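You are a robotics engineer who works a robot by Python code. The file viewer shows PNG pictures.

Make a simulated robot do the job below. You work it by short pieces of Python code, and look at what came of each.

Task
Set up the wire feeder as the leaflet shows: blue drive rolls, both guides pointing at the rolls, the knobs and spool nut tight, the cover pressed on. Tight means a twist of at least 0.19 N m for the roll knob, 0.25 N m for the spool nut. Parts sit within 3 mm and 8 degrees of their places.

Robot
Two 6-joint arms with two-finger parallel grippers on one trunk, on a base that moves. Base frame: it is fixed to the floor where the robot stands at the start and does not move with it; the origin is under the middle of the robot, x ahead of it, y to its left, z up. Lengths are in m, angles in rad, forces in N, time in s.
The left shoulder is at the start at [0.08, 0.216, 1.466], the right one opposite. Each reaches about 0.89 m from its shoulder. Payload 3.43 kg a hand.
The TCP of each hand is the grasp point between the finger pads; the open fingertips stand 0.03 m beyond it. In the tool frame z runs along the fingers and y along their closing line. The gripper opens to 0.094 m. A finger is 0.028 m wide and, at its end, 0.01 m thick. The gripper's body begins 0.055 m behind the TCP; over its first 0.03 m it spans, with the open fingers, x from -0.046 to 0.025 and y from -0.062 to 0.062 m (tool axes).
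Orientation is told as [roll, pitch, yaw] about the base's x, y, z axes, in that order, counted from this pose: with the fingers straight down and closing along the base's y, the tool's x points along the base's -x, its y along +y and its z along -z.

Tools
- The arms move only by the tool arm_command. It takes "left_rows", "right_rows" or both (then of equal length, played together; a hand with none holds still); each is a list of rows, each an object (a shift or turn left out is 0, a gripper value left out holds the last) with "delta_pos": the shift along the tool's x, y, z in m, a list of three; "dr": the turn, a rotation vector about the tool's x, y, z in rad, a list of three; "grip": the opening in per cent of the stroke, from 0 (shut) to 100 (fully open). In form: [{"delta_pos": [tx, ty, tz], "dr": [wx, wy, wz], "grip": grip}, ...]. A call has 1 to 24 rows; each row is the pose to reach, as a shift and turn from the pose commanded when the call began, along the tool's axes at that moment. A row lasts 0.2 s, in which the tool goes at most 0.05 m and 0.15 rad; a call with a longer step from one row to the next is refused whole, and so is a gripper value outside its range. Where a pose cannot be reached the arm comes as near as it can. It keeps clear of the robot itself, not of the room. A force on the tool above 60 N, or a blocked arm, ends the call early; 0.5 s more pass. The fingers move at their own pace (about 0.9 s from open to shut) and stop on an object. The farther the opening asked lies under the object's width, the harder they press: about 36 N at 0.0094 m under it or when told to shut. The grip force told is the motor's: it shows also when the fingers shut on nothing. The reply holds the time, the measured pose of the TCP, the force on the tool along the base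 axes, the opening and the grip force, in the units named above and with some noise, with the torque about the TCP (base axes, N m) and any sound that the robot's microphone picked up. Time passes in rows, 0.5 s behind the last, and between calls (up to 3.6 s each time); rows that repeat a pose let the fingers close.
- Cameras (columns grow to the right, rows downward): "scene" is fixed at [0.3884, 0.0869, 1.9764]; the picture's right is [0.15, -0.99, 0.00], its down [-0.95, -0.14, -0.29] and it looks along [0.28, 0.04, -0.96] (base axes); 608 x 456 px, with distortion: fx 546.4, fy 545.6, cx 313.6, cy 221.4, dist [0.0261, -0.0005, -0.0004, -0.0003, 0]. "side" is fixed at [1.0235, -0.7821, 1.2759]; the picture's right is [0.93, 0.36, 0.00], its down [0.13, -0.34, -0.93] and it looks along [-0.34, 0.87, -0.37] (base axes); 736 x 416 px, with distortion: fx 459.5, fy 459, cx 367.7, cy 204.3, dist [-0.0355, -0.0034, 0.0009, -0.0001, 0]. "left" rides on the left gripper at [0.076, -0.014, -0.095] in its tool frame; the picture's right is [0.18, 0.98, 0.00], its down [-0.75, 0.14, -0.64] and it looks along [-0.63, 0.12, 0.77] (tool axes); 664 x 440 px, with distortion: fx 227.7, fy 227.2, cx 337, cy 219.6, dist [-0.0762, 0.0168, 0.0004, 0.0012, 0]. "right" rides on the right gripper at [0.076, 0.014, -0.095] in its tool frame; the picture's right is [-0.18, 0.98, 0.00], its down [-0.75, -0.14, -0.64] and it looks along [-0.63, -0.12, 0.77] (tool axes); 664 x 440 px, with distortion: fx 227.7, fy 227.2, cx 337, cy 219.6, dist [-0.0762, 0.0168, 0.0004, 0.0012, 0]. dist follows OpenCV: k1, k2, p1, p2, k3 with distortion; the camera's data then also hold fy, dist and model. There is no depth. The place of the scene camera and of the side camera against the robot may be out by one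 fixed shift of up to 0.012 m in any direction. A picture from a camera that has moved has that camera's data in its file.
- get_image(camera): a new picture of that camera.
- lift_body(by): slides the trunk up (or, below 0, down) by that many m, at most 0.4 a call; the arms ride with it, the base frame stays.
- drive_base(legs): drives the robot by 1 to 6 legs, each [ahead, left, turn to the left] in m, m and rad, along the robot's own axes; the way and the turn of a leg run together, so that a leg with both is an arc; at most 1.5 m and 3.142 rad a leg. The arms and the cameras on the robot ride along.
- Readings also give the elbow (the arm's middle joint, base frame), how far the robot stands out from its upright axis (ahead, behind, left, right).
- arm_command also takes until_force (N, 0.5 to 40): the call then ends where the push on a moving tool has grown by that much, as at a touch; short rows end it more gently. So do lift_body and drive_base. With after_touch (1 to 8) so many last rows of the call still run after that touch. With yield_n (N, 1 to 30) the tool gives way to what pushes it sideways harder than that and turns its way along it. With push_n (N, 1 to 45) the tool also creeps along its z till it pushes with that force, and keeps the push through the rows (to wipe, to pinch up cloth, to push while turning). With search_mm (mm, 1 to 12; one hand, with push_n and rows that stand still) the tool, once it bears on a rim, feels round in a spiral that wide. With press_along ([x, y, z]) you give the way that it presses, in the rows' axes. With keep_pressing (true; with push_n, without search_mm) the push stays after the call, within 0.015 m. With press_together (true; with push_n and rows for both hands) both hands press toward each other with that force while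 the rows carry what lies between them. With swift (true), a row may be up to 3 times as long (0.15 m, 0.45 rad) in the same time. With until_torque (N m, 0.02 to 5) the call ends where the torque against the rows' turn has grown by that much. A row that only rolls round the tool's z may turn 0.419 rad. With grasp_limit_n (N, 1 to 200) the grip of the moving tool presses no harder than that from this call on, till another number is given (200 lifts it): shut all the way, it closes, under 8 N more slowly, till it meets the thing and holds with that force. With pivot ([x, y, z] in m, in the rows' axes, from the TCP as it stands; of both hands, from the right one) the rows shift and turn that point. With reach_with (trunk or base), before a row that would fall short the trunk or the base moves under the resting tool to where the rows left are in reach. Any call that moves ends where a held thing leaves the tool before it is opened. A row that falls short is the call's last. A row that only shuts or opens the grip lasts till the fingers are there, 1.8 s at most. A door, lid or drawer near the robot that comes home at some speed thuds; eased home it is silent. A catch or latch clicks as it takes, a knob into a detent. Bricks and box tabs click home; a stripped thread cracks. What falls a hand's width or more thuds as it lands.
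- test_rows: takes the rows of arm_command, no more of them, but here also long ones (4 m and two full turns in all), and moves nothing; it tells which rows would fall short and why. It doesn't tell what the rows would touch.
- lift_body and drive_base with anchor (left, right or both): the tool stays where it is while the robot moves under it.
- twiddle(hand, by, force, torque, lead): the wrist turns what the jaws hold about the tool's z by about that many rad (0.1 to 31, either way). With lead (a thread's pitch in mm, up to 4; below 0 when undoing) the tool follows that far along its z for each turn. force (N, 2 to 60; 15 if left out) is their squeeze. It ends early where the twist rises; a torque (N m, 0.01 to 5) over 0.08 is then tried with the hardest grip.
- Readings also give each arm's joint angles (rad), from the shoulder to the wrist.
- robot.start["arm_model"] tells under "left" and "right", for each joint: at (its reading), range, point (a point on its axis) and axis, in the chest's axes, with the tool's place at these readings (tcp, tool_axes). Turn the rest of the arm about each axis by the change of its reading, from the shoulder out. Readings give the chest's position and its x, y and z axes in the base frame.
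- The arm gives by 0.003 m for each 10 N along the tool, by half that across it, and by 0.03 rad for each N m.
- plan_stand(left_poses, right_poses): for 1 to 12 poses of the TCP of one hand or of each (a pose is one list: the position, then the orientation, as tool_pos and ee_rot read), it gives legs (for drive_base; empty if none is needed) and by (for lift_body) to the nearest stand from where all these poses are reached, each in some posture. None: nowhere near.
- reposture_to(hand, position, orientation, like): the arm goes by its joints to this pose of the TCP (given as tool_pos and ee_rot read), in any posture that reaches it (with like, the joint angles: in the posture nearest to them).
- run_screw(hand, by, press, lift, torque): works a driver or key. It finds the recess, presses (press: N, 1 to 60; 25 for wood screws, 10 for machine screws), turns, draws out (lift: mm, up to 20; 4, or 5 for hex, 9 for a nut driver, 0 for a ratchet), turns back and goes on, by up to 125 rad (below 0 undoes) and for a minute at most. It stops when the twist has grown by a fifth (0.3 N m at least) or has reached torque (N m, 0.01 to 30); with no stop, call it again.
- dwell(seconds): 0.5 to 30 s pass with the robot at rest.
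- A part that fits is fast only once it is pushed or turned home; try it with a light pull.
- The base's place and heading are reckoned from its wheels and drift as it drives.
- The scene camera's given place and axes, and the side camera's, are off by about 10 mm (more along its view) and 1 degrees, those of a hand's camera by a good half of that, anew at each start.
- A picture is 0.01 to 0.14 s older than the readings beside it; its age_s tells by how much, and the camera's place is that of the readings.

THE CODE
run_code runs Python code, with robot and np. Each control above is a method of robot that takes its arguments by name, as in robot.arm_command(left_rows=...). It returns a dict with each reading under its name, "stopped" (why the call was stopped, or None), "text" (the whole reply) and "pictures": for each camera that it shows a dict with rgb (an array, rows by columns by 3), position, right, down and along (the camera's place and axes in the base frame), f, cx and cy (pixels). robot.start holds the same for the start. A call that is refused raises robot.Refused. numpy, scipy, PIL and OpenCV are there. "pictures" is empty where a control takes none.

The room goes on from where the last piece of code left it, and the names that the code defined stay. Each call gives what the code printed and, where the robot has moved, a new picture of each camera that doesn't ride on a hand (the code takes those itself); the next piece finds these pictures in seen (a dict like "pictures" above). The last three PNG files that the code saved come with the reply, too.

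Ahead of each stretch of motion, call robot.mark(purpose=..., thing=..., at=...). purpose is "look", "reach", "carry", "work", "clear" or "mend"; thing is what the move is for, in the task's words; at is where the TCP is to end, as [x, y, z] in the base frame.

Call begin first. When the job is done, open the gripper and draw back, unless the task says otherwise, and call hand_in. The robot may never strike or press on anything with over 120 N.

Request:
begin()

```text
The code runs in /workdir/runs/start0.
time: 0.0
left_tool_pos: [0.4898, 0.2271, 0.9997]
left_ee_rot: [0.001, -0.001, -0.001]
left_contact_force: [-0.4, -0.2, 0.3]
left_ft_torque: [0.0, -0.01, 0.04]
left_width: 0.0939
left_finger_force: 0.1
left_joint angles: [0.028, 0.185, 0.0, 1.784, 0.0, -1.969, -0.028]
left_elbow: [0.1823, 0.2188, 1.1148]
right_tool_pos: [0.4745, -0.2397, 1.0]
right_ee_rot: [0.001, 0.0, -0.001]
right_contact_force: [0.3, -1.0, 0.4]
right_ft_torque: [0.01, 0.0, 0.0]
right_width: 0.0942
right_finger_force: 0.0
right_joint angles: [0.058, 0.147, 0.0, 1.834, 0.0, -1.981, -0.058]
right_elbow: [0.1681, -0.2182, 1.1099]
trunk travel left (down, up): [-0.797, 0.043]
robot x, y, heading: [0.0038, -0.0015, 0.003]
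stands out: [0.536, 0.332, 0.304, 0.305]
chest position: [-0.0001, 0.0003, 1.465]
chest axes: [[1.0, 0.0, -0.0002], [0.0, 1.0, 0.0], [0.0002, 0.0, 1.0]]
at 0 s; pictures: scene, side
```

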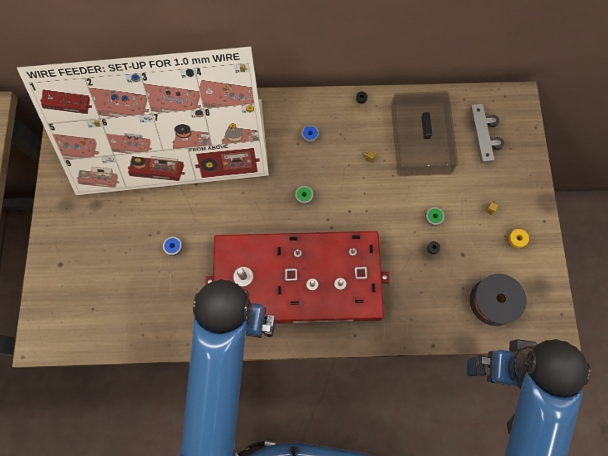

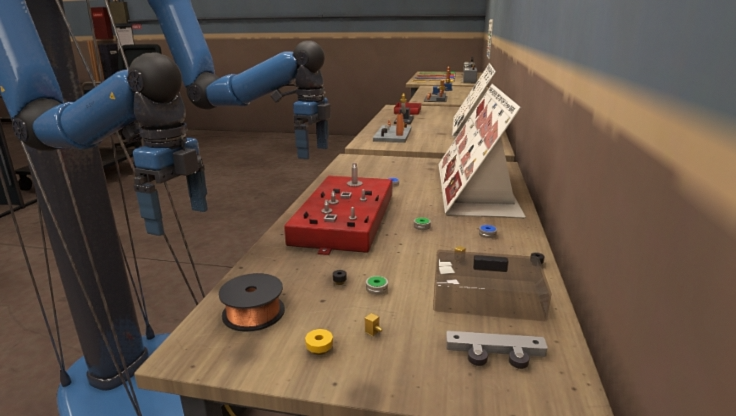

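```python
import numpy as np, cv2, os
from PIL import Image
print(robot.start.keys())
print({k:(v if k!='rgb' else v.shape) for k,v in robot.start['pictures']['scene'].items()})
print(robot.start['arm_model'])
def up(img,box,s,name):
    x0,y0,x1,y1=box
    c=img[y0:y1,x0:x1]
    c=cv2.resize(c,None,fx=s,fy=s,interpolation=cv2.INTER_CUBIC)
    Image.fromarray(c).save(name)
sc=robot.start['pictures']['scene']['rgb']
up(sc,(10,40,280,200),5,'leaf.png')
r=robot.get_image(camera='left'); print(r.keys()); 
Image.fromarray(r['pictures']['left']['rgb']).save('l.png')
r2=robot.get_image(camera='right')
Image.fromarray(r2['pictures']['right']['rgb']).save('r.png')
print({k:(v if k!='rgb' else v.shape) for k,v in r['pictures']['left'].items()})
```

```text
dict_keys(['stopped', 'text', 'time', 'left_tool_pos', 'left_ee_rot', 'left_contact_force', 'left_ft_torque', 'left_width', 'left_finger_force', 'left_joint angles', 'left_elbow', 'right_tool_pos', 'right_ee_rot', 'right_contact_force', 'right_ft_torque', 'right_width', 'right_finger_force', 'right_joint angles', 'right_elbow', 'trunk travel left (down, up)', 'robot x, y, heading', 'stands out', 'chest position', 'chest axes', 'pictures', 'arm_model'])
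{'position': array([0.3884, 0.0869, 1.9764]), 'right': array([ 0.1453, -0.9894,  0.    ]), 'down': array([-0.948 , -0.1393, -0.286 ]), 'along': array([ 0.283 ,  0.0416, -0.9582]), 'f': 546.4, 'cx': 313.6, 'cy': 221.4, 'fy': 545.6, 'dist': array([ 0.0261, -0.0005, -0.0004, -0.0003,  0.    ]), 'model': 'radial', 'age_s': 0.049, 'rgb': (456, 608, 3)}
{'left': {'at': [0.02845, 0.18448, 0.0, 1.78442, 0.0, -1.96891, -0.02845], 'range': [[-1.8675, 1.8675], [-1.15192, 2.16421], [0.0, 0.0], [0.03491, 2.56563], [-2.86234, 2.86234], [-2.00713, 2.00713], [-3.00197, 3.00197]], 'point': [[0.0797, 0.2156, 0.1021], [0.0797, 0.2156, 0.0002], [0.0997, 0.2162, -0.1067], [0.1826, 0.2186, -0.3493], [0.2906, 0.2216, -0.3439], [0.4895, 0.2273, -0.2602], [0.4895, 0.2273, -0.3302]], 'axis': [[-0.0002, 0.0, 1.0], [0.0285, -0.9996, 0.0], [0.0, 0.0, 0.0], [0.0285, -0.9996, 0.0], [-0.9213, -0.0263, -0.3879], [0.0285, -0.9996, 0.0], [-0.0003, 0.0, 1.0]], 'slides': [False, False, False, False, False, False, False], 'tcp': [0.4896, 0.2273, -0.4652], 'tool_axes': [[-1.0, -0.0001, -0.0003], [-0.0001, 1.0, 0.0], [0.0003, 0.0, -1.0]]}, 'right': {'at': [0.05794, 0.14713, 0.0, 1.83347, 0.0, -1.9806, -0.05794], 'range': [[-1.8675, 1.8675], [-1.15192, 2.16421], [0.0, 0.0], [0.03491, 2.56563], [-2.86234, 2.86234], [-2.00713, 2.00713], [-3.00197, 3.00197]], 'point': [[0.0797, -0.2156, 0.1021], [0.0797, -0.2156, 0.0002], [0.0956, -0.2165, -0.1073], [0.1693, -0.2208, -0.3529], [0.2771, -0.2271, -0.3463], [0.4748, -0.2385, -0.2602], [0.4748, -0.2386, -0.3302]], 'axis': [[0.0002, 0.0, -1.0], [-0.0579, -0.9983, 0.0], [0.0, 0.0, 0.0], [-0.0579, -0.9983, 0.0], [0.9156, -0.0531, 0.3986], [-0.0579, -0.9983, 0.0001], [0.0002, -0.0001, -1.0]], 'slides': [False, False, False, False, False, False, False], 'tcp': [0.4749, -0.2386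, -0.4652], 'tool_axes': [[-1.0, 0.0001, -0.0002], [0.0001, 1.0, -0.0001], [0.0002, -0.0001, -1.0]]}}
dict_keys(['stopped', 'text', 'taken', 'pictures'])
{'position': array([0.415 , 0.2124, 1.0949]), 'right': array([-1.846e-01,  9.828e-01, -6.000e-04]), 'down': array([0.7543, 0.1421, 0.641 ]), 'along': array([ 0.63  ,  0.1179, -0.7676]), 'f': 227.7, 'cx': 337.0, 'cy': 219.6, 'fy': 227.2, 'dist': array([-0.0762,  0.0168,  0.0004,  0.0012,  0.    ]), 'model': 'radial', 'age_s': 0.023, 'rgb': (440, 664, 3)}
at 0 s; pictures: leaf.png, l.png, r.png
```

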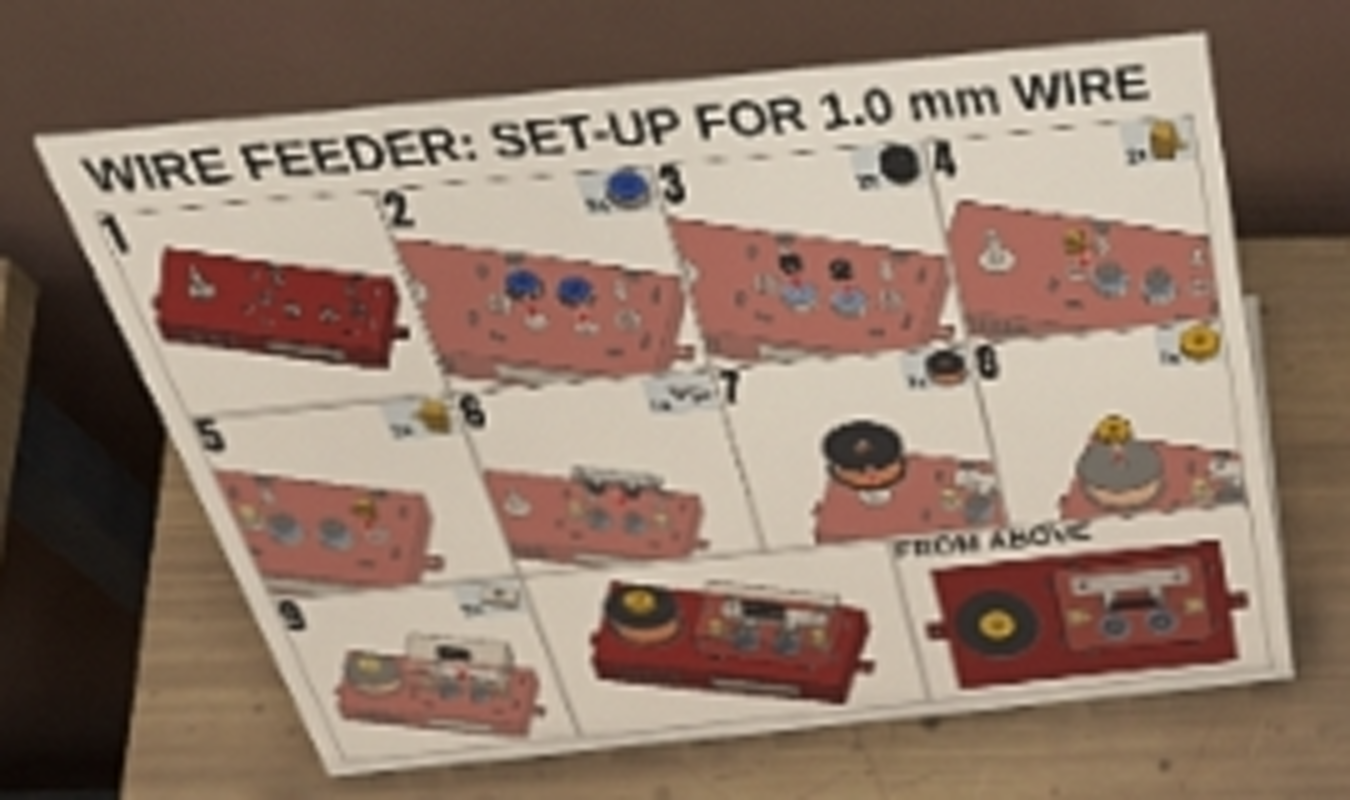

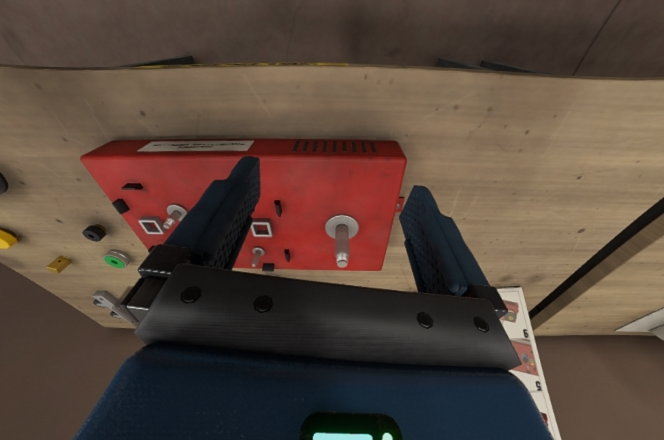

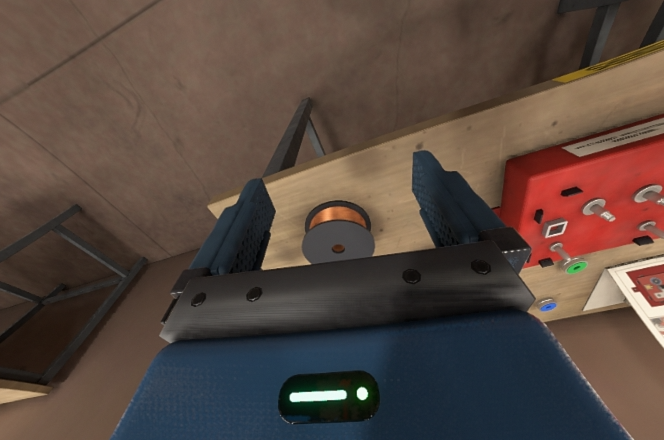

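```python
def avg(cam,n=8):
    ims=[];
    for i in range(n):
        p=robot.get_image(camera=cam)['pictures'][cam]; ims.append(p['rgb'].astype(np.float32))
    p=dict(p); p['rgb']=np.clip(np.mean(ims,0)+0.5,0,255).astype(np.uint8); return p
S0=avg('scene',16); D0=avg('side',16); L0=avg('left',8); R0=avg('right',8)
# rectify leaflet
src=np.float32([[17.5,66.5],[251,46.5],[268.5,175.5],[76,194.5]])
dst=np.float32([[0,0],[1500,0],[1500,1060],[0,1060]])
H=cv2.getPerspectiveTransform(src,dst)
w=cv2.warpPerspective(S0['rgb'],H,(1500,1060),flags=cv2.INTER_LANCZOS4)
Image.fromarray(w).save('leaf.png')
up(S0['rgb'],(150,180,400,340),6,'a.png')
up(S0['rgb'],(290,80,560,340),5,'b.png')
print(robot.get_image(camera='scene')['text'])
```

```text
taken
at 0 s; pictures: leaf.png, a.png, b.png
```

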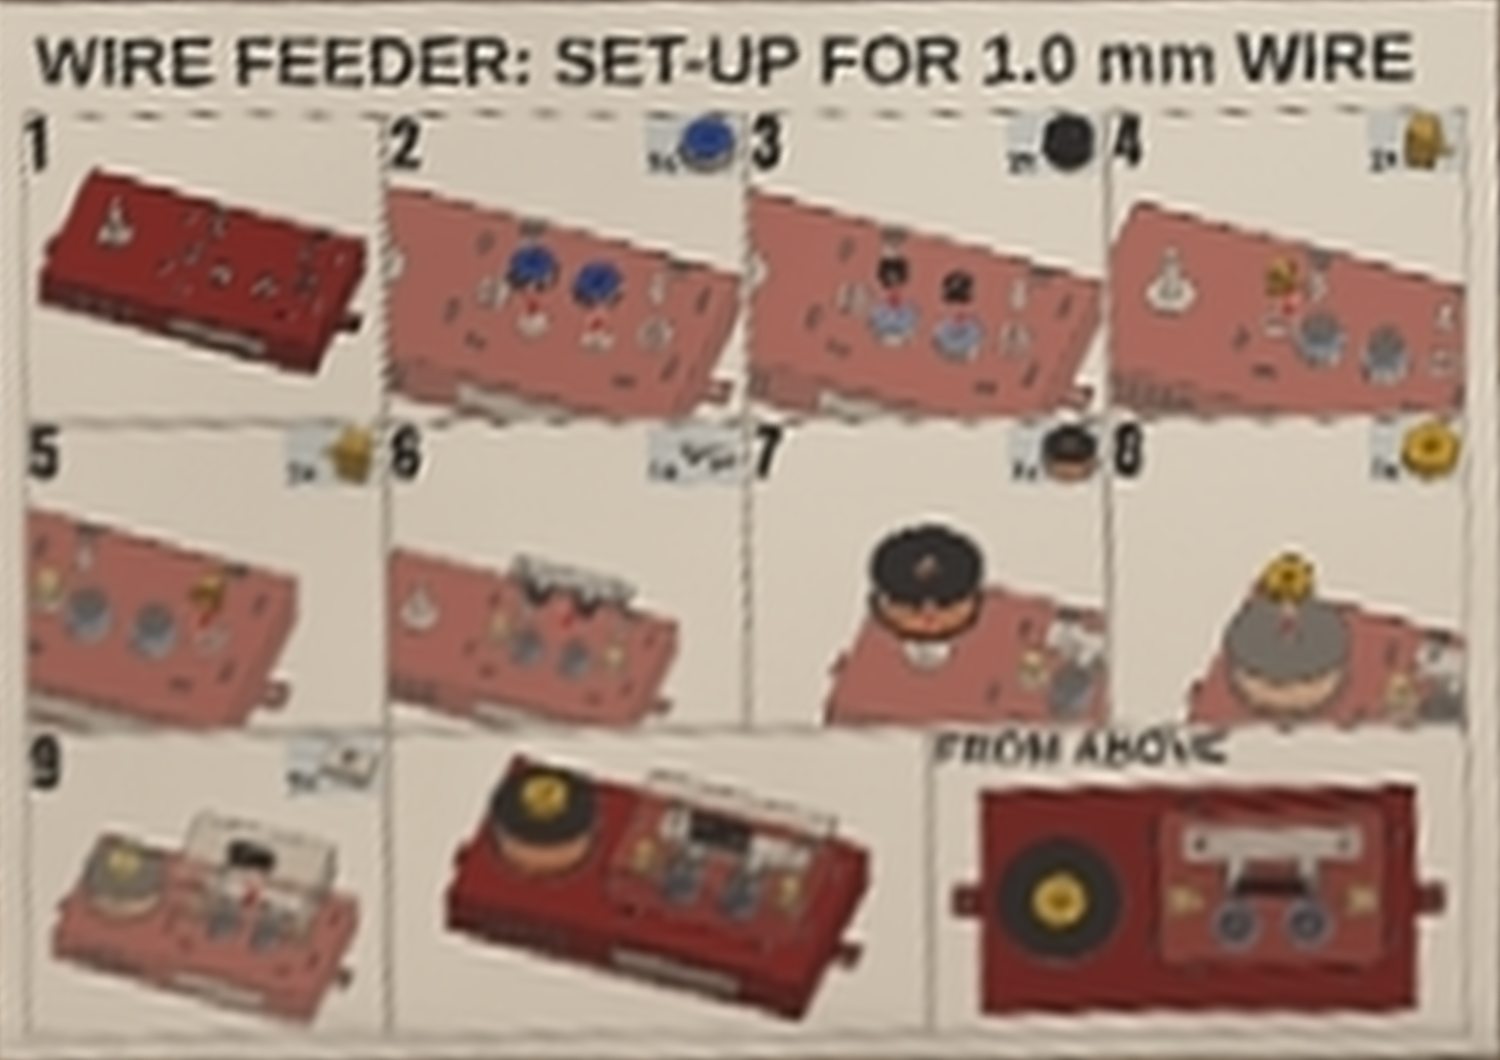

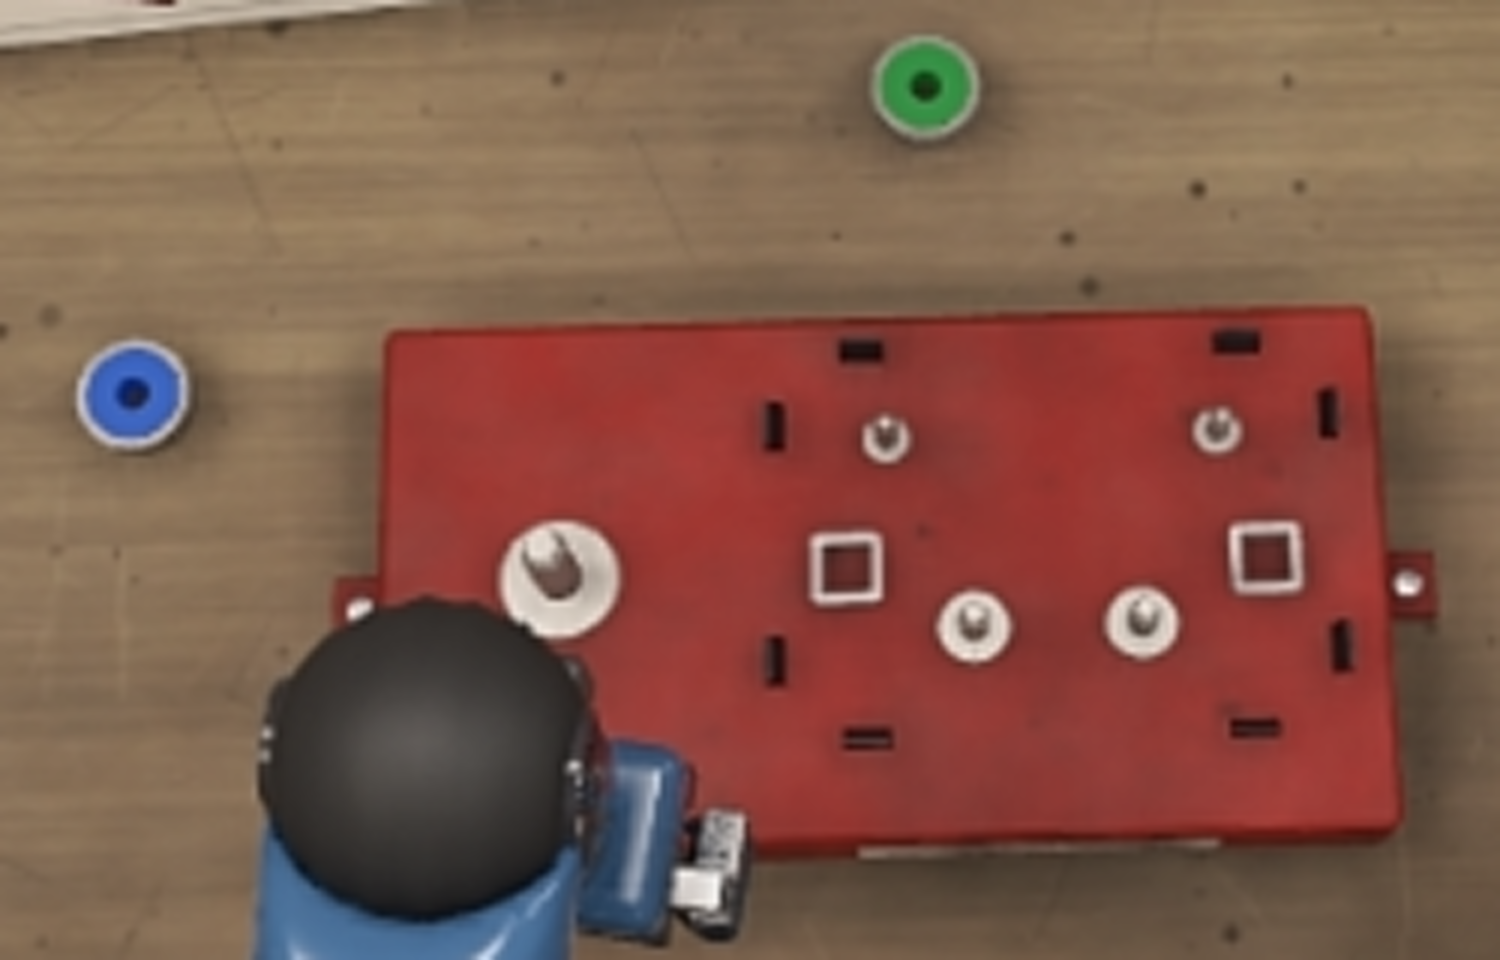

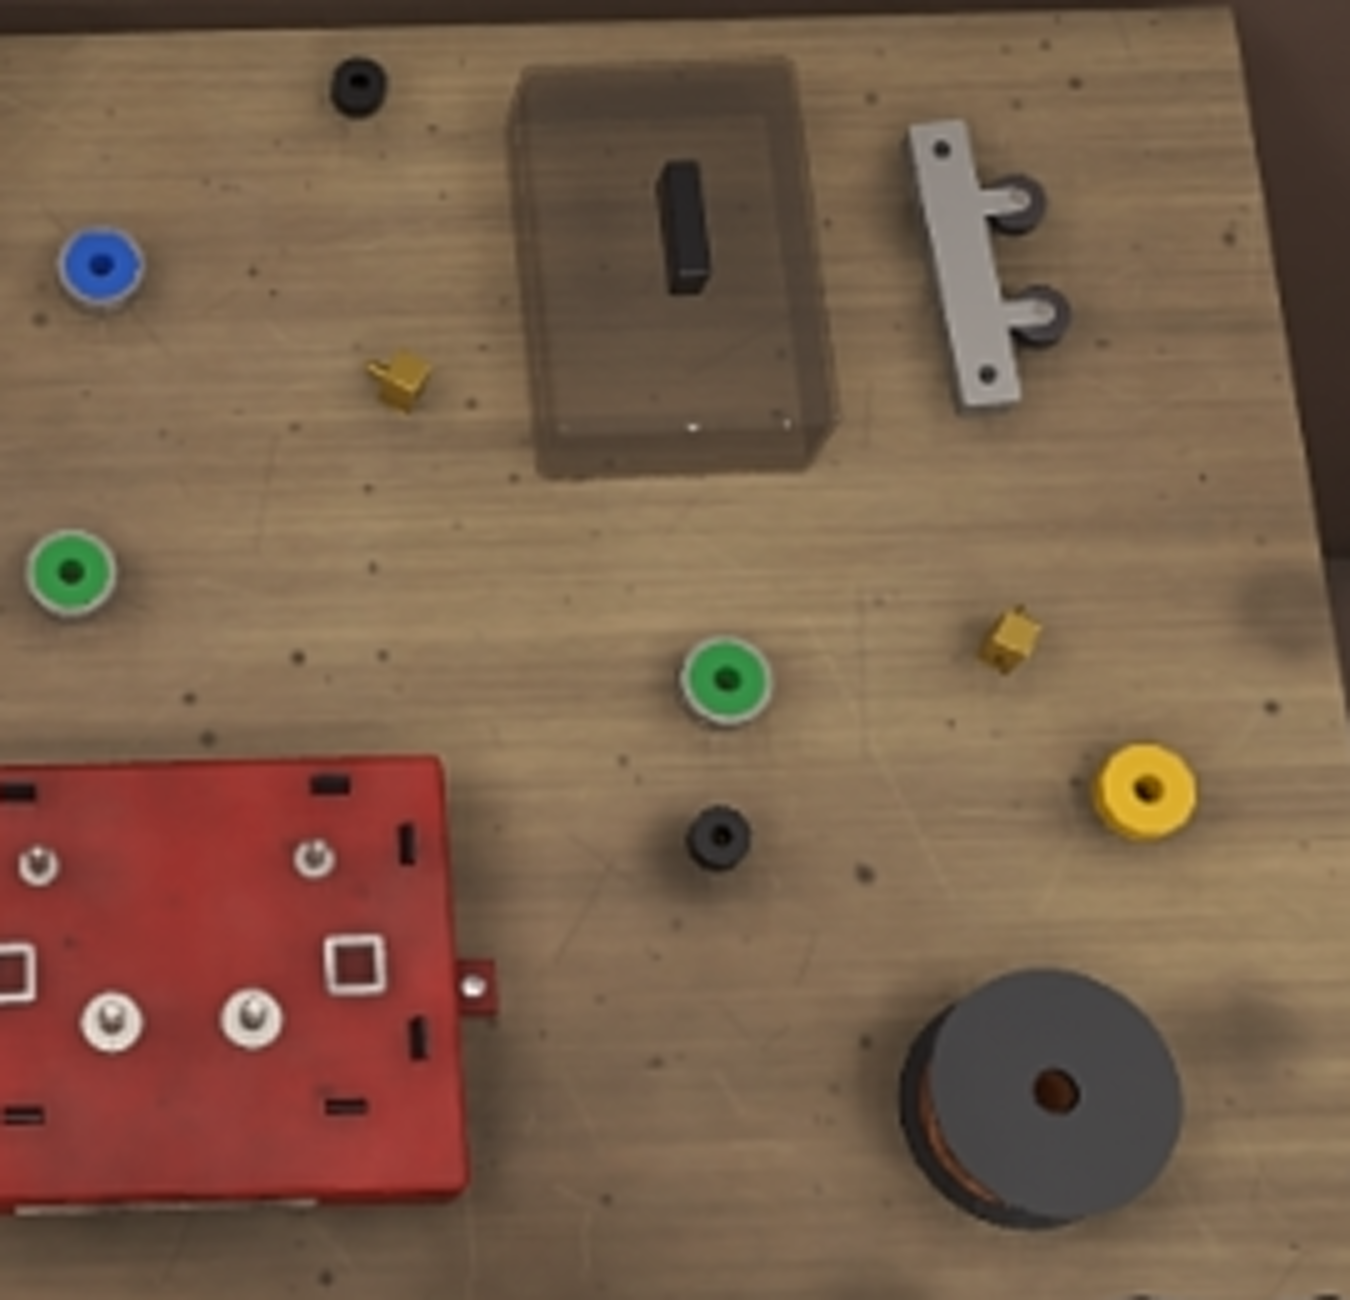

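```python
up(D0['rgb'],(270,150,510,270),6,'a.png')
up(D0['rgb'],(200,230,570,390),4,'b.png')
up(L0['rgb'],(40,120,420,330),4,'c.png')
```

```text
at 0 s; pictures: a.png, b.png, c.png
```

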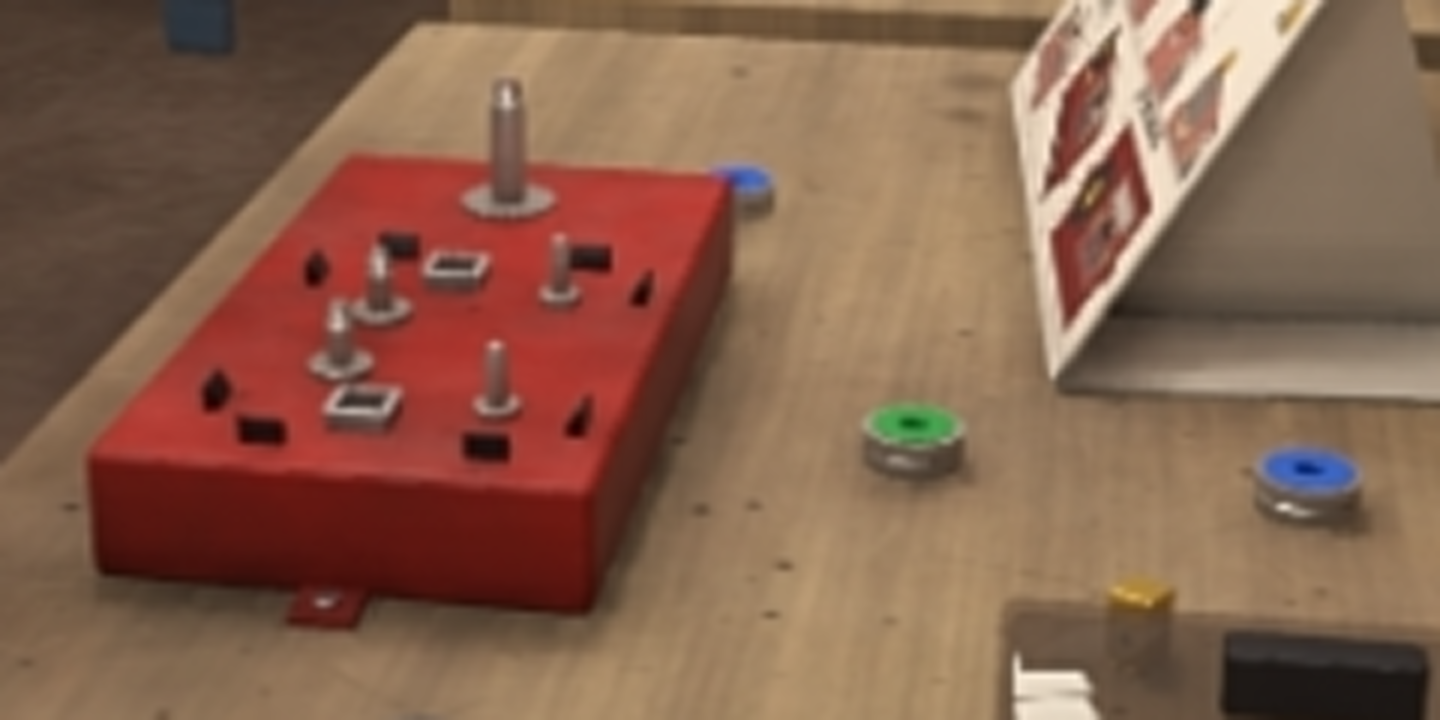

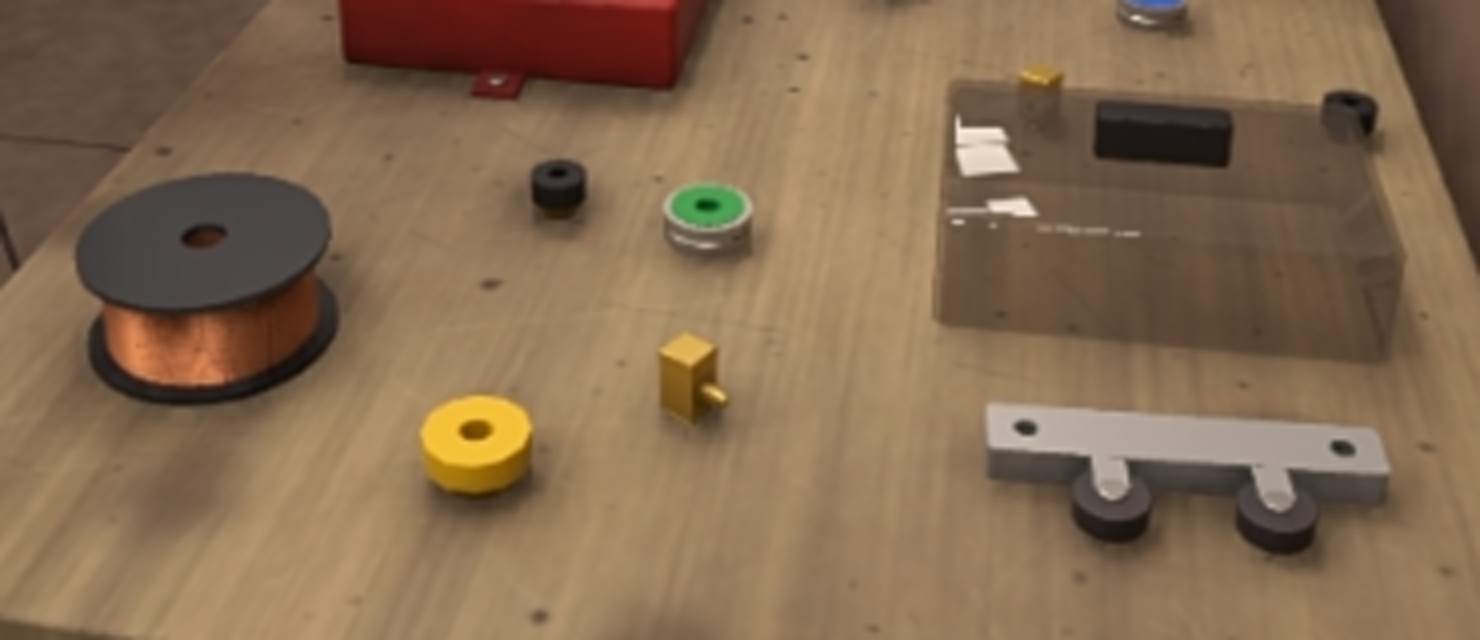

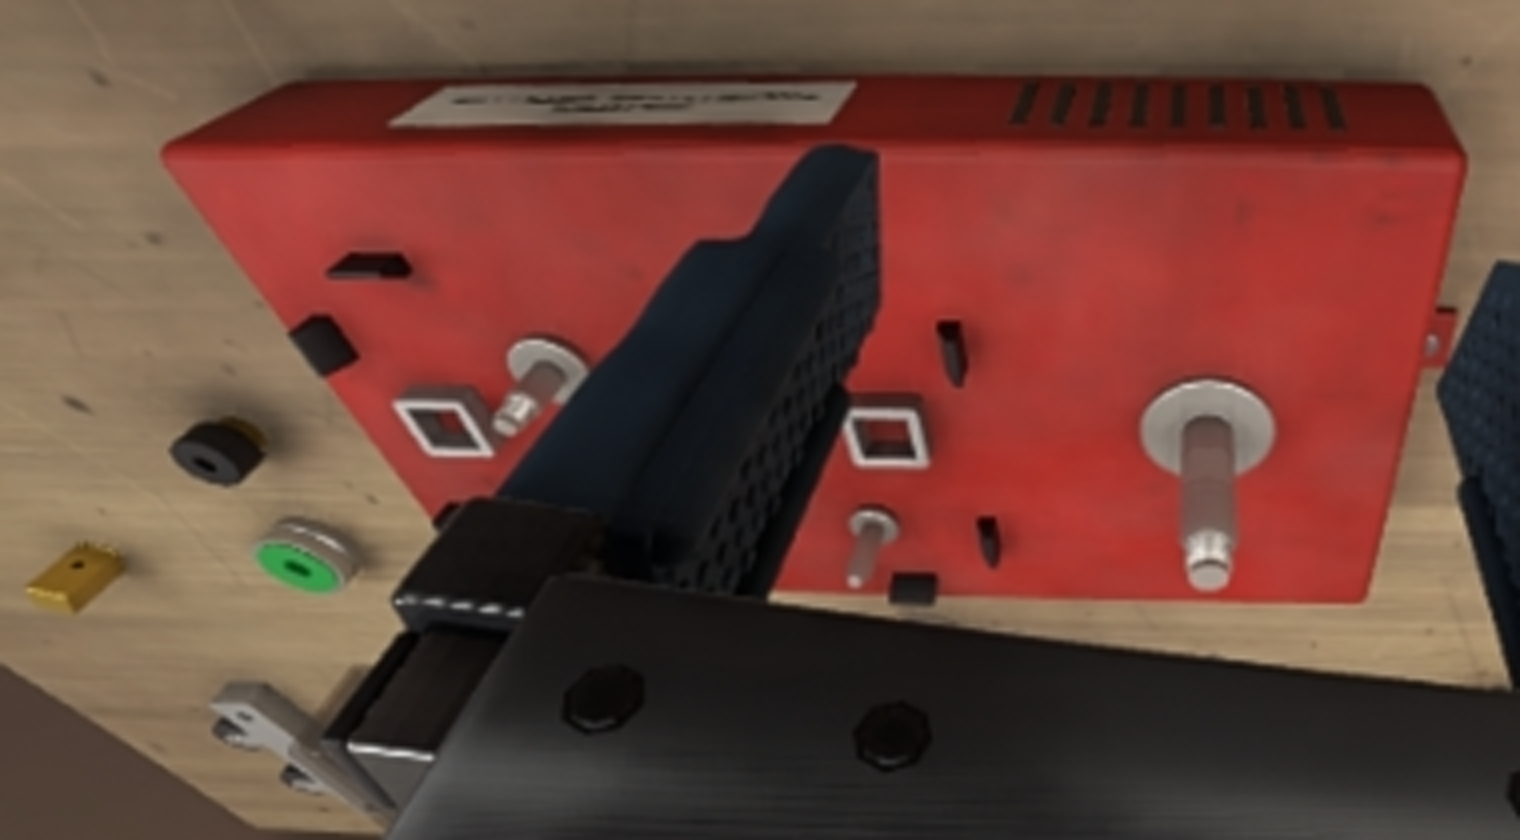

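```python
up(R0['rgb'],(480,130,664,330),6,'a.png')
up(R0['rgb'],(200,130,480,300),5,'b.png')
up(L0['rgb'],(0,150,160,330),7,'c.png')
```

```text
at 0 s; pictures: a.png, b.png, c.png
```

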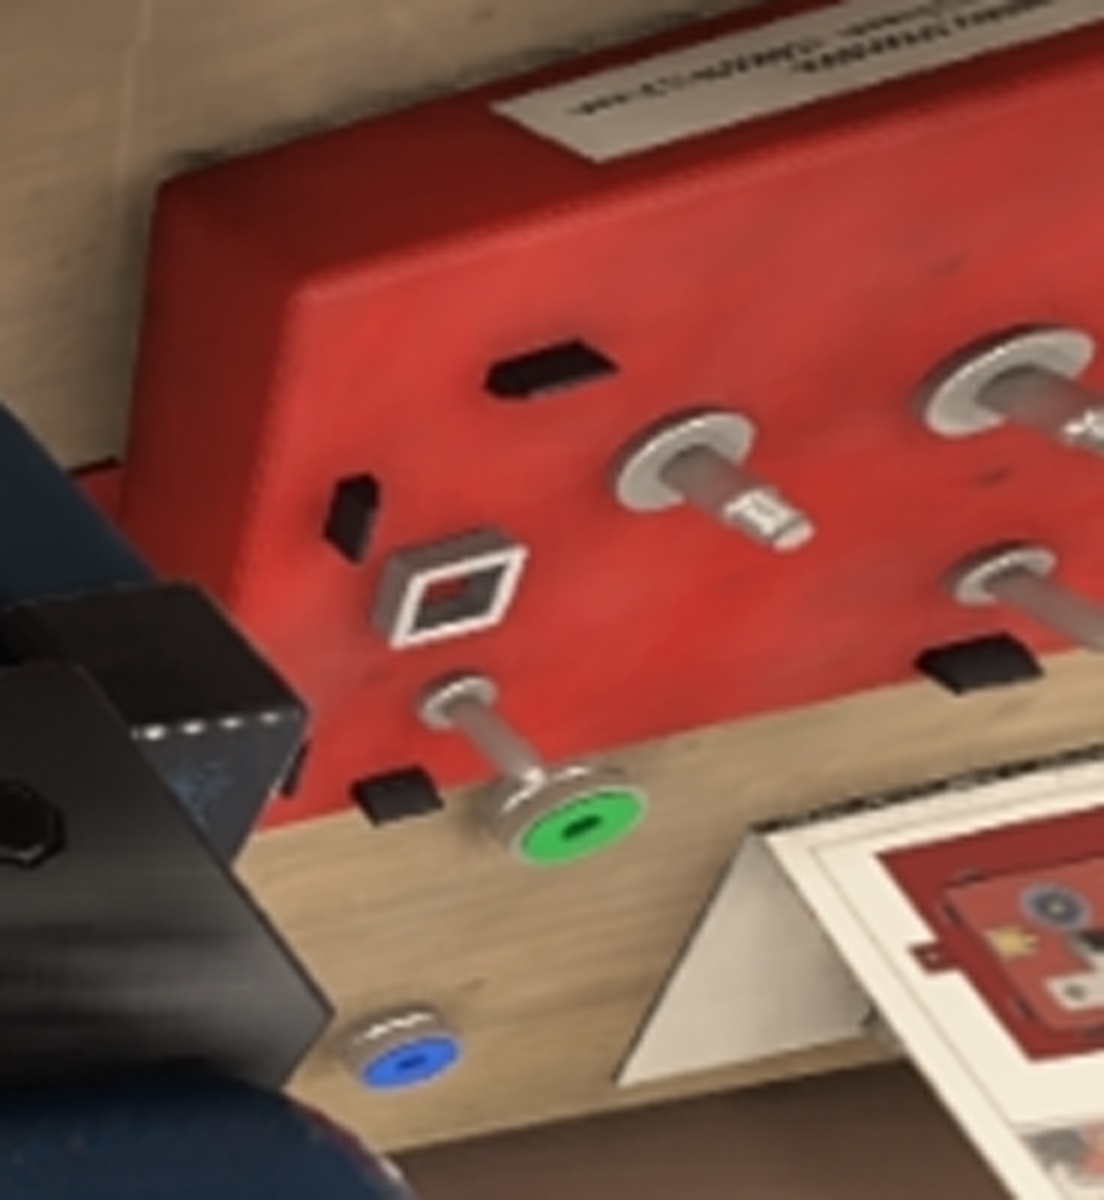

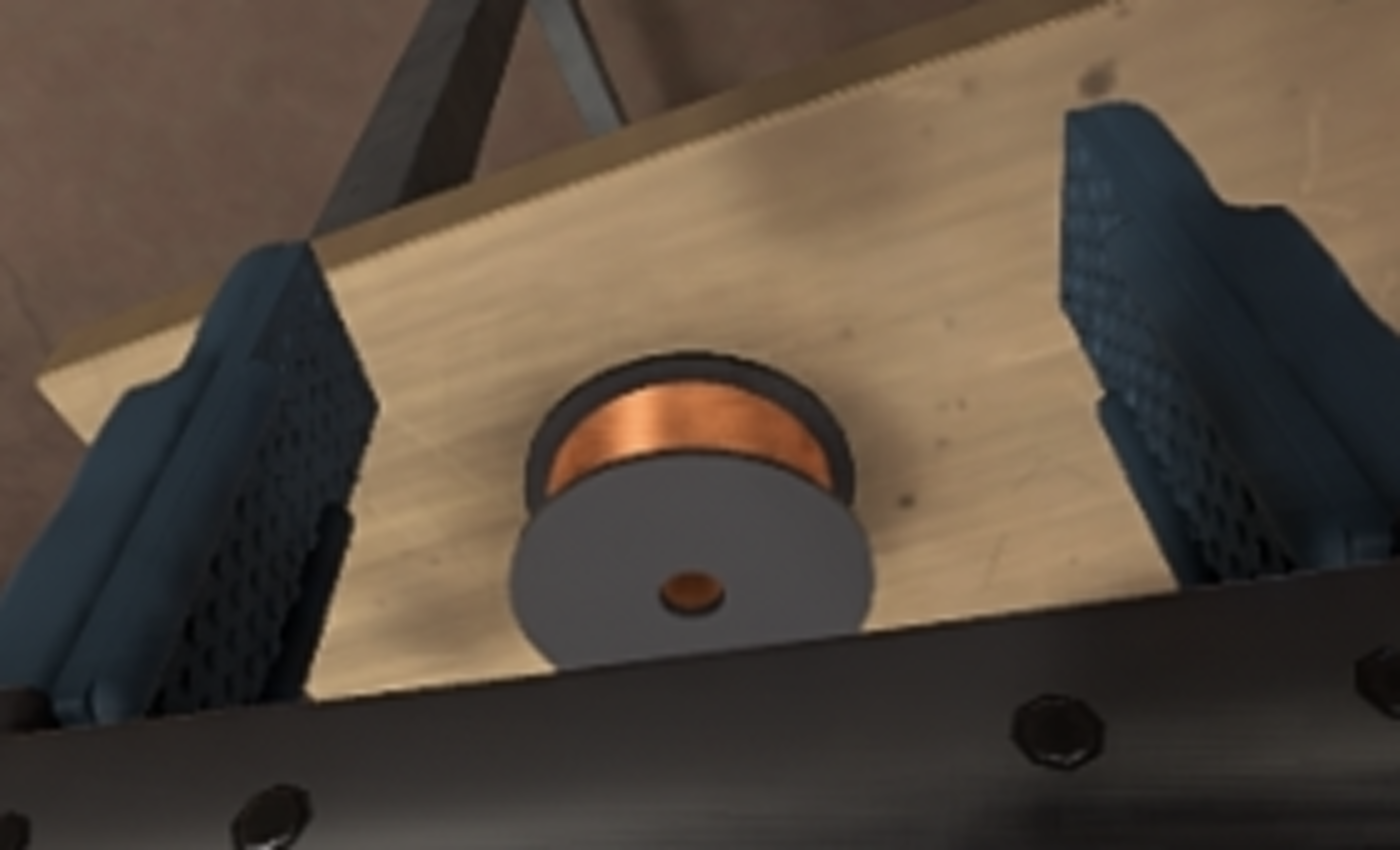

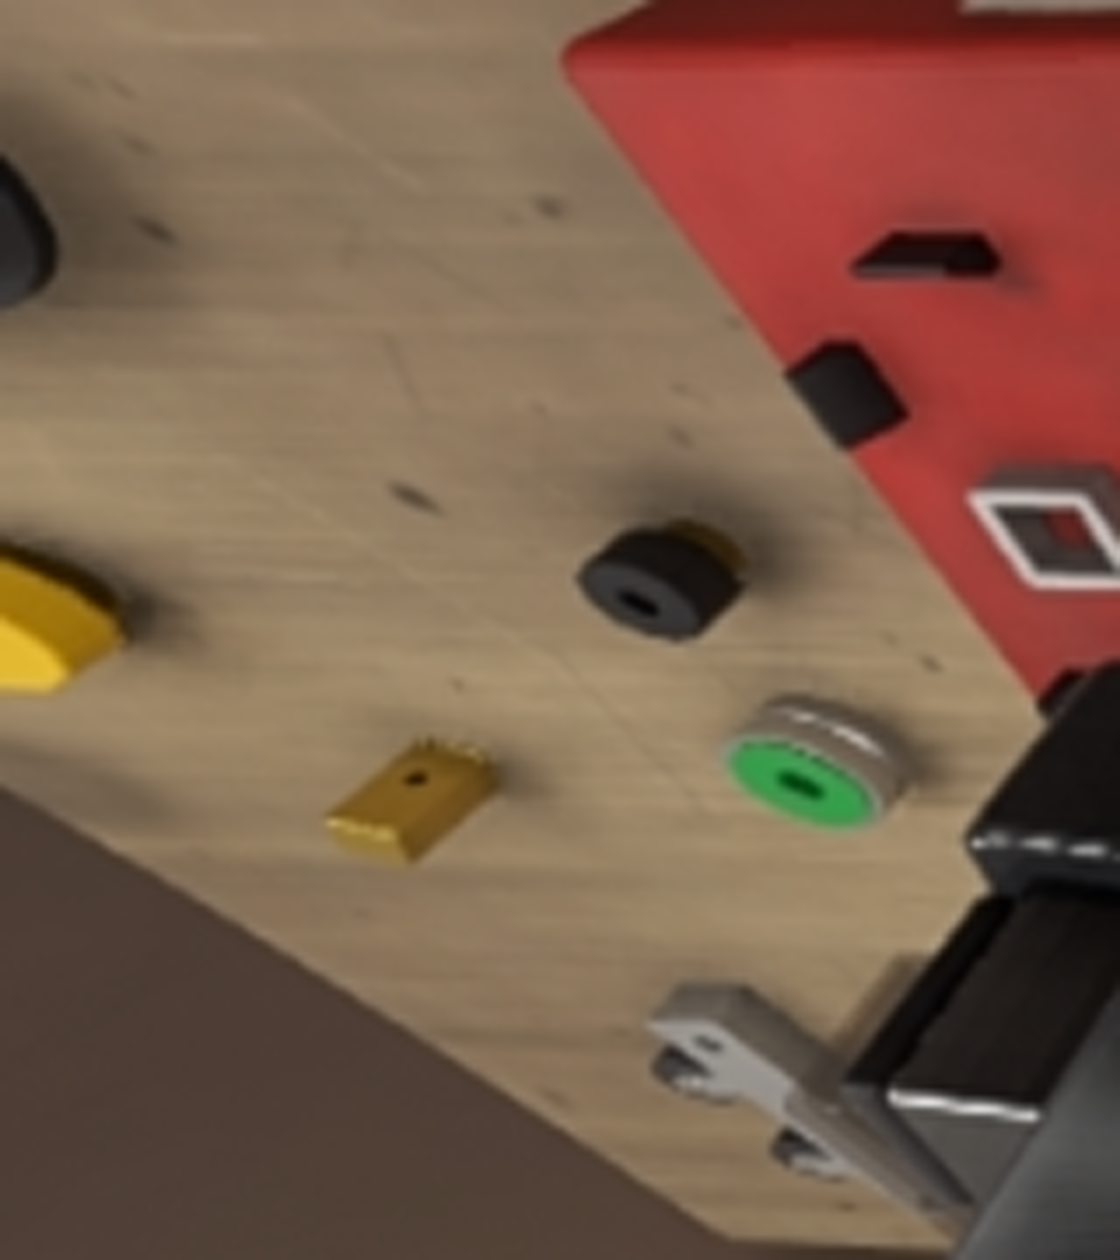

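```python
from scipy.spatial.transform import Rotation as Rot
from scipy.optimize import least_squares
def px(box,s,X,Y): return np.array([box[0]+(X+0.5)/s-0.5, box[1]+(Y+0.5)/s-0.5])
IM={'S0':dict(S0,cam='scene'),'D0':dict(D0,cam='side'),'L0':dict(L0,cam='left'),'R0':dict(R0,cam='right')}
OBS={}
def add(im,box,s,d,w=1.0):
    for k,(X,Y) in d.items(): OBS[(im,k)]=(px(box,s,X,Y),w)
add('S0',(150,180),6,dict(blueA=(133,394),green1=(926,86),spB=(560,578),spT=(545,550),sockL=(847,569),sockR=(1266,558),shLB=(974,626),shRB=(1142,623),pinLB=(886,438),pinRB=(1217,431),boltR=(1407,583)))
add('S0',(290,80),5,dict(blueB=(101,264),knob2=(359,80),guideA=(408,371),green2=(727,679),knob1=(721,835),guideB=(1018,629),nut=(1148,789),spool=(1056,1091),barH1=(988,374),barH2=(941,148),spot1=(864,873)))
add('D0',(270,150),6,dict(spT=(507,82),spB=(509,200),sockL=(456,265),sockR=(363,402),shLB=(380,308),shLT=(378,247),shRB=(341,362),shRT=(338,303),pinLB=(560,293),pinLT=(560,237),pinRB=(497,404),pinRT=(496,344),green1=(913,424),blueB=(1308,468),blueA=(740,179),boltR=(326,602)))
add('D0',(200,230),4,dict(spool=(203,236),knob1=(558,172),green2=(707,205),guideB=(688,348),nut=(476,430),guideA=(1041,75),knob2=(1351,99),barH1=(1025,428),barH2=(1343,448),spot1=(490,284)))
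add('L0',(40,120),4,dict(spB=(1208,428),spT=(1209,573),sockL=(886,437),sockR=(443,428),shRB=(547,370),shRT=(507,428),pinLB=(873,526),pinLT=(856,581)))
add('L0',(0,150),7,dict(knob1=(637,600),green2=(800,783),guideB=(368,840),barH1=(708,1044),spot1=(412,495)))
add('R0',(480,130),6,dict(sockR=(459,597),shRB=(685,461),shRT=(793,536),shLB=(1008,382),pinRB=(458,702),pinLB=(1003,576),green1=(581,827),blueB=(410,1062)))
add('R0',(200,130),5,dict(spool=(692,592)))
CAMS=['scene','side','left','right']
CAL={c:np.zeros(6) for c in CAMS}   # correction in camera axes: shift(3), rotvec(3)
def campose(p,cal=None):
    R=np.array([p['right'],p['down'],p['along']]).T
    U,_,Vt=np.linalg.svd(R); R=U@Vt
    c=CAL[p['cam']] if cal is None else cal
    return np.array(p['position'])+R@c[:3], R@Rot.from_rotvec(c[3:]).as_matrix()
def projc(p,Xc):
    Xc=np.atleast_2d(Xc); x=Xc[:,0]/Xc[:,2]; y=Xc[:,1]/Xc[:,2]
    k1,k2,p1,p2,k3=p['dist']; r2=x*x+y*y; f=1+k1*r2+k2*r2*r2+k3*r2**3
    xd=x*f+2*p1*x*y+p2*(r2+2*x*x); yd=y*f+p1*(r2+2*y*y)+2*p2*x*y
    return np.stack([p['f']*xd+p['cx'],p['fy']*yd+p['cy']],1)
def proj(p,X,cal=None):
    t,R=campose(p,cal); return projc(p,(np.atleast_2d(X)-t)@R)
def ray(p,uv,cal=None):
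    K=np.array([[p['f'],0,p['cx']],[0,p['fy'],p['cy']],[0,0,1]])
    uv=np.array(uv,float).reshape(-1,1,2)
    n=cv2.undistortPointsIter(uv,K,np.array(p['dist']),None,None,(cv2.TERM_CRITERIA_COUNT|cv2.TERM_CRITERIA_EPS,50,1e-9)).reshape(-1,2)
    t,R=campose(p,cal); d=np.c_[n,np.ones(len(n))]@R.T
    return t,d/np.linalg.norm(d,axis=1)[:,None]
def onz(p,uv,z):
    t,d=ray(p,uv); X=t+d*((z-t[2])/d[:,2])[:,None]; return X[0] if len(X)==1 else X
def tri(lst):
    A=np.zeros((3,3));b=np.zeros(3)
    for p,uv in lst:
        t,d=ray(p,uv); d=d[0]; M=np.eye(3)-np.outer(d,d); A+=M;b+=M@t
    return np.linalg.solve(A,b)
PT={}
def BA(extra=None,verbose=True):
    names=sorted({k for (_,k) in OBS if sum(1 for (_,kk) in OBS if kk==k)>=2})
    for k in names:
        if k not in PT: PT[k]=tri([(IM[i],o[0]) for (i,kk),o in OBS.items() if kk==k])
    x0=np.r_[np.concatenate([CAL[c] for c in CAMS]),np.concatenate([PT[k] for k in names])]
    keys=[ik for ik in OBS if ik[1] in names]
    def res(x,det=False):
        cal={c:x[6*i:6*i+6] for i,c in enumerate(CAMS)}
        P={k:x[24+3*i:27+3*i] for i,k in enumerate(names)}
        r=[]
        for im in IM:
            ks=[k for (i,k) in keys if i==im]
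            if not ks: continue
            e=proj(IM[im],np.array([P[k] for k in ks]),cal[IM[im]['cam']])-np.array([OBS[(im,k)][0] for k in ks])
            if det: print(im,{k:np.round(ee,1).tolist() for k,ee in zip(ks,e) if np.abs(ee).max()>0.6},'rms',np.sqrt((e**2).mean()).round(2))
            r.append((e*np.array([OBS[(im,k)][1] for k in ks])[:,None]/0.4).ravel())
        for c in CAMS:
            s=(0.012,0.012) if c in('scene','side') else (0.0035,0.007)
            r.append(cal[c][:3]/s[0]); r.append(cal[c][3:]/s[1])
        if extra: r.append(np.array(extra(cal,P)))
        return np.concatenate(r)
    s=least_squares(res,x0,loss='soft_l1',f_scale=2.0,x_scale=0.001)
    for i,c in enumerate(CAMS): CAL[c]=s.x[6*i:6*i+6]
    for i,k in enumerate(names): PT[k]=s.x[24+3*i:27+3*i]
    if verbose:
        res(s.x,True)
        for c in CAMS: print(c,np.round(CAL[c][:3]*1000,1),np.round(np.degrees(CAL[c][3:]),2))
        for k in names: print(k,np.round(PT[k],4))
def ex0(cal,P):
    r=[]
    for grp in [['blueA','blueB','green1','green2'],['knob1','knob2'],['guideA','guideB'],['barH1','barH2'],['sockL','sockR'],['shLB','shRB'],['pinLB','pinRB']]:
        for k in grp[1:]: r.append((P[k][2]-P[grp[0]][2])/0.0003)
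    for a,b in [('spB','spT'),('shRB','shRT'),('pinLB','pinLT')]:
        r+=list((P[a][:2]-P[b][:2])/0.0003)
    return r
BA(ex0)
```

```text
S0 {} rms 0.17
D0 {} rms 0.13
L0 {'shRT': [-0.5, -0.6]} rms 0.23
R0 {} rms 0.11
scene [  4.7 -10.    8.8] [0.27 0.2  0.2 ]
side [-0.   1.9 -2. ] [0.08 0.26 0.71]
left [ 1.  -3.7  1.4] [-0.74 -0.27 -0.27]
right [-0.1  3.2 -2.5] [0.44 0.63 0.27]
barH1 [ 0.9469 -0.2299  0.8517]
barH2 [ 1.0558 -0.2032  0.8517]
blueA [0.6432 0.4171 0.8542]
blueB [0.9427 0.1669 0.8543]
boltR [ 0.6408 -0.0334  0.8446]
green1 [0.796  0.1587 0.8543]
green2 [ 0.7874 -0.1263  0.8542]
guideA [0.9058 0.0253 0.8656]
guideB [ 0.8224 -0.2443  0.8657]
knob1 [ 0.7169 -0.1284  0.8579]
knob2 [1.0494 0.0634 0.8579]
nut [ 0.7632 -0.3045  0.8568]
pinLB [0.6552 0.1507 0.8926]
pinLT [0.6551 0.1508 0.9155]
pinRB [0.6738 0.0408 0.8926]
shLB [0.5958 0.1123 0.8928]
shRB [0.6052 0.0573 0.8929]
shRT [0.6054 0.0575 0.9164]
sockL [0.6084 0.1571 0.8969]
sockR [0.6318 0.0197 0.8969]
spB [0.5923 0.2509 0.891 ]
spT [0.5923 0.2508 0.945 ]
spool [ 0.6236 -0.2632  0.8838]
spot1 [ 0.7142 -0.1935  0.8385]
at 0 s; pictures: none, as the robot has not moved
```

```python
S,D=IM['S0'],IM['D0']
for n,uv in dict(FL=(13,366.5),FR=(580,352),BR=(537,81.5)).items(): print(n,onz(S,uv,0.84))
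print('side FR',onz(D,(136,371),0.84))
for n,uv in dict(TL=(17.5,66.5),TR=(251,46.5),BR=(268.5,175.5),BL=(76,194.5)).items(): print('leaf',n,onz(S,uv,0.84))
print('leaf TR',tri([(S,(251,46.5)),(D,(521,107))]))
up(D0['rgb'],(0,0,260,416),3,'a.png')
up(S0['rgb'],(150,330,608,456),3,'b.png')
for i in range(4):
    p=robot.get_image(camera='left')['pictures']['left']; print(p['position'],p['right'],p['along'])
yaw=0.169
try:
    print(robot.plan_stand(left_poses=[[0.643,0.417,0.872,0,0,yaw],[0.943,0.167,0.872,0,0,yaw],[1.049,0.063,0.875,0,0,yaw],[0.596,0.112,0.98,0,0,yaw]],
      right_poses=[[1.0,-0.217,0.872,0,0,yaw],[0.624,-0.263,0.872,0,0,yaw],[0.592,0.251,1.0,0,0,yaw],[0.97,-0.1,0.95,0,0,yaw]]))
except Exception as e: print(e)
```

```text
FL [0.35908684 0.67670615 0.84      ]
FR [ 0.54569588 -0.43779934  0.84      ]
BR [ 1.15343055 -0.33809615  0.84      ]
side FR [ 0.55167966 -0.43850476  0.84      ]
leaf TL [1.01840765 0.86825479 0.84      ]
leaf TR [1.15276087 0.33922315 0.84      ]
leaf BR [0.83278022 0.24382553 0.84      ]
leaf BL [0.72873509 0.65150886 0.84      ]
leaf TR [0.97960978 0.28033042 1.10183247]
[0.415  0.2124 1.0949] [-1.846e-01  9.828e-01 -6.000e-04] [ 0.63    0.1179 -0.7676]
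[0.415  0.2124 1.0949] [-1.846e-01  9.828e-01 -6.000e-04] [ 0.63    0.1179 -0.7676]
[0.415  0.2124 1.0949] [-1.846e-01  9.828e-01 -6.000e-04] [ 0.63    0.1179 -0.7676]
[0.415  0.2124 1.0949] [-1.846e-01  9.828e-01 -6.000e-04] [ 0.63    0.1179 -0.7676]
{'stopped': None, 'text': 'legs: None\nby: None', 'legs': None, 'by': None, 'pictures': {}}
at 0 s; pictures: scene, side, a.png, b.png
```

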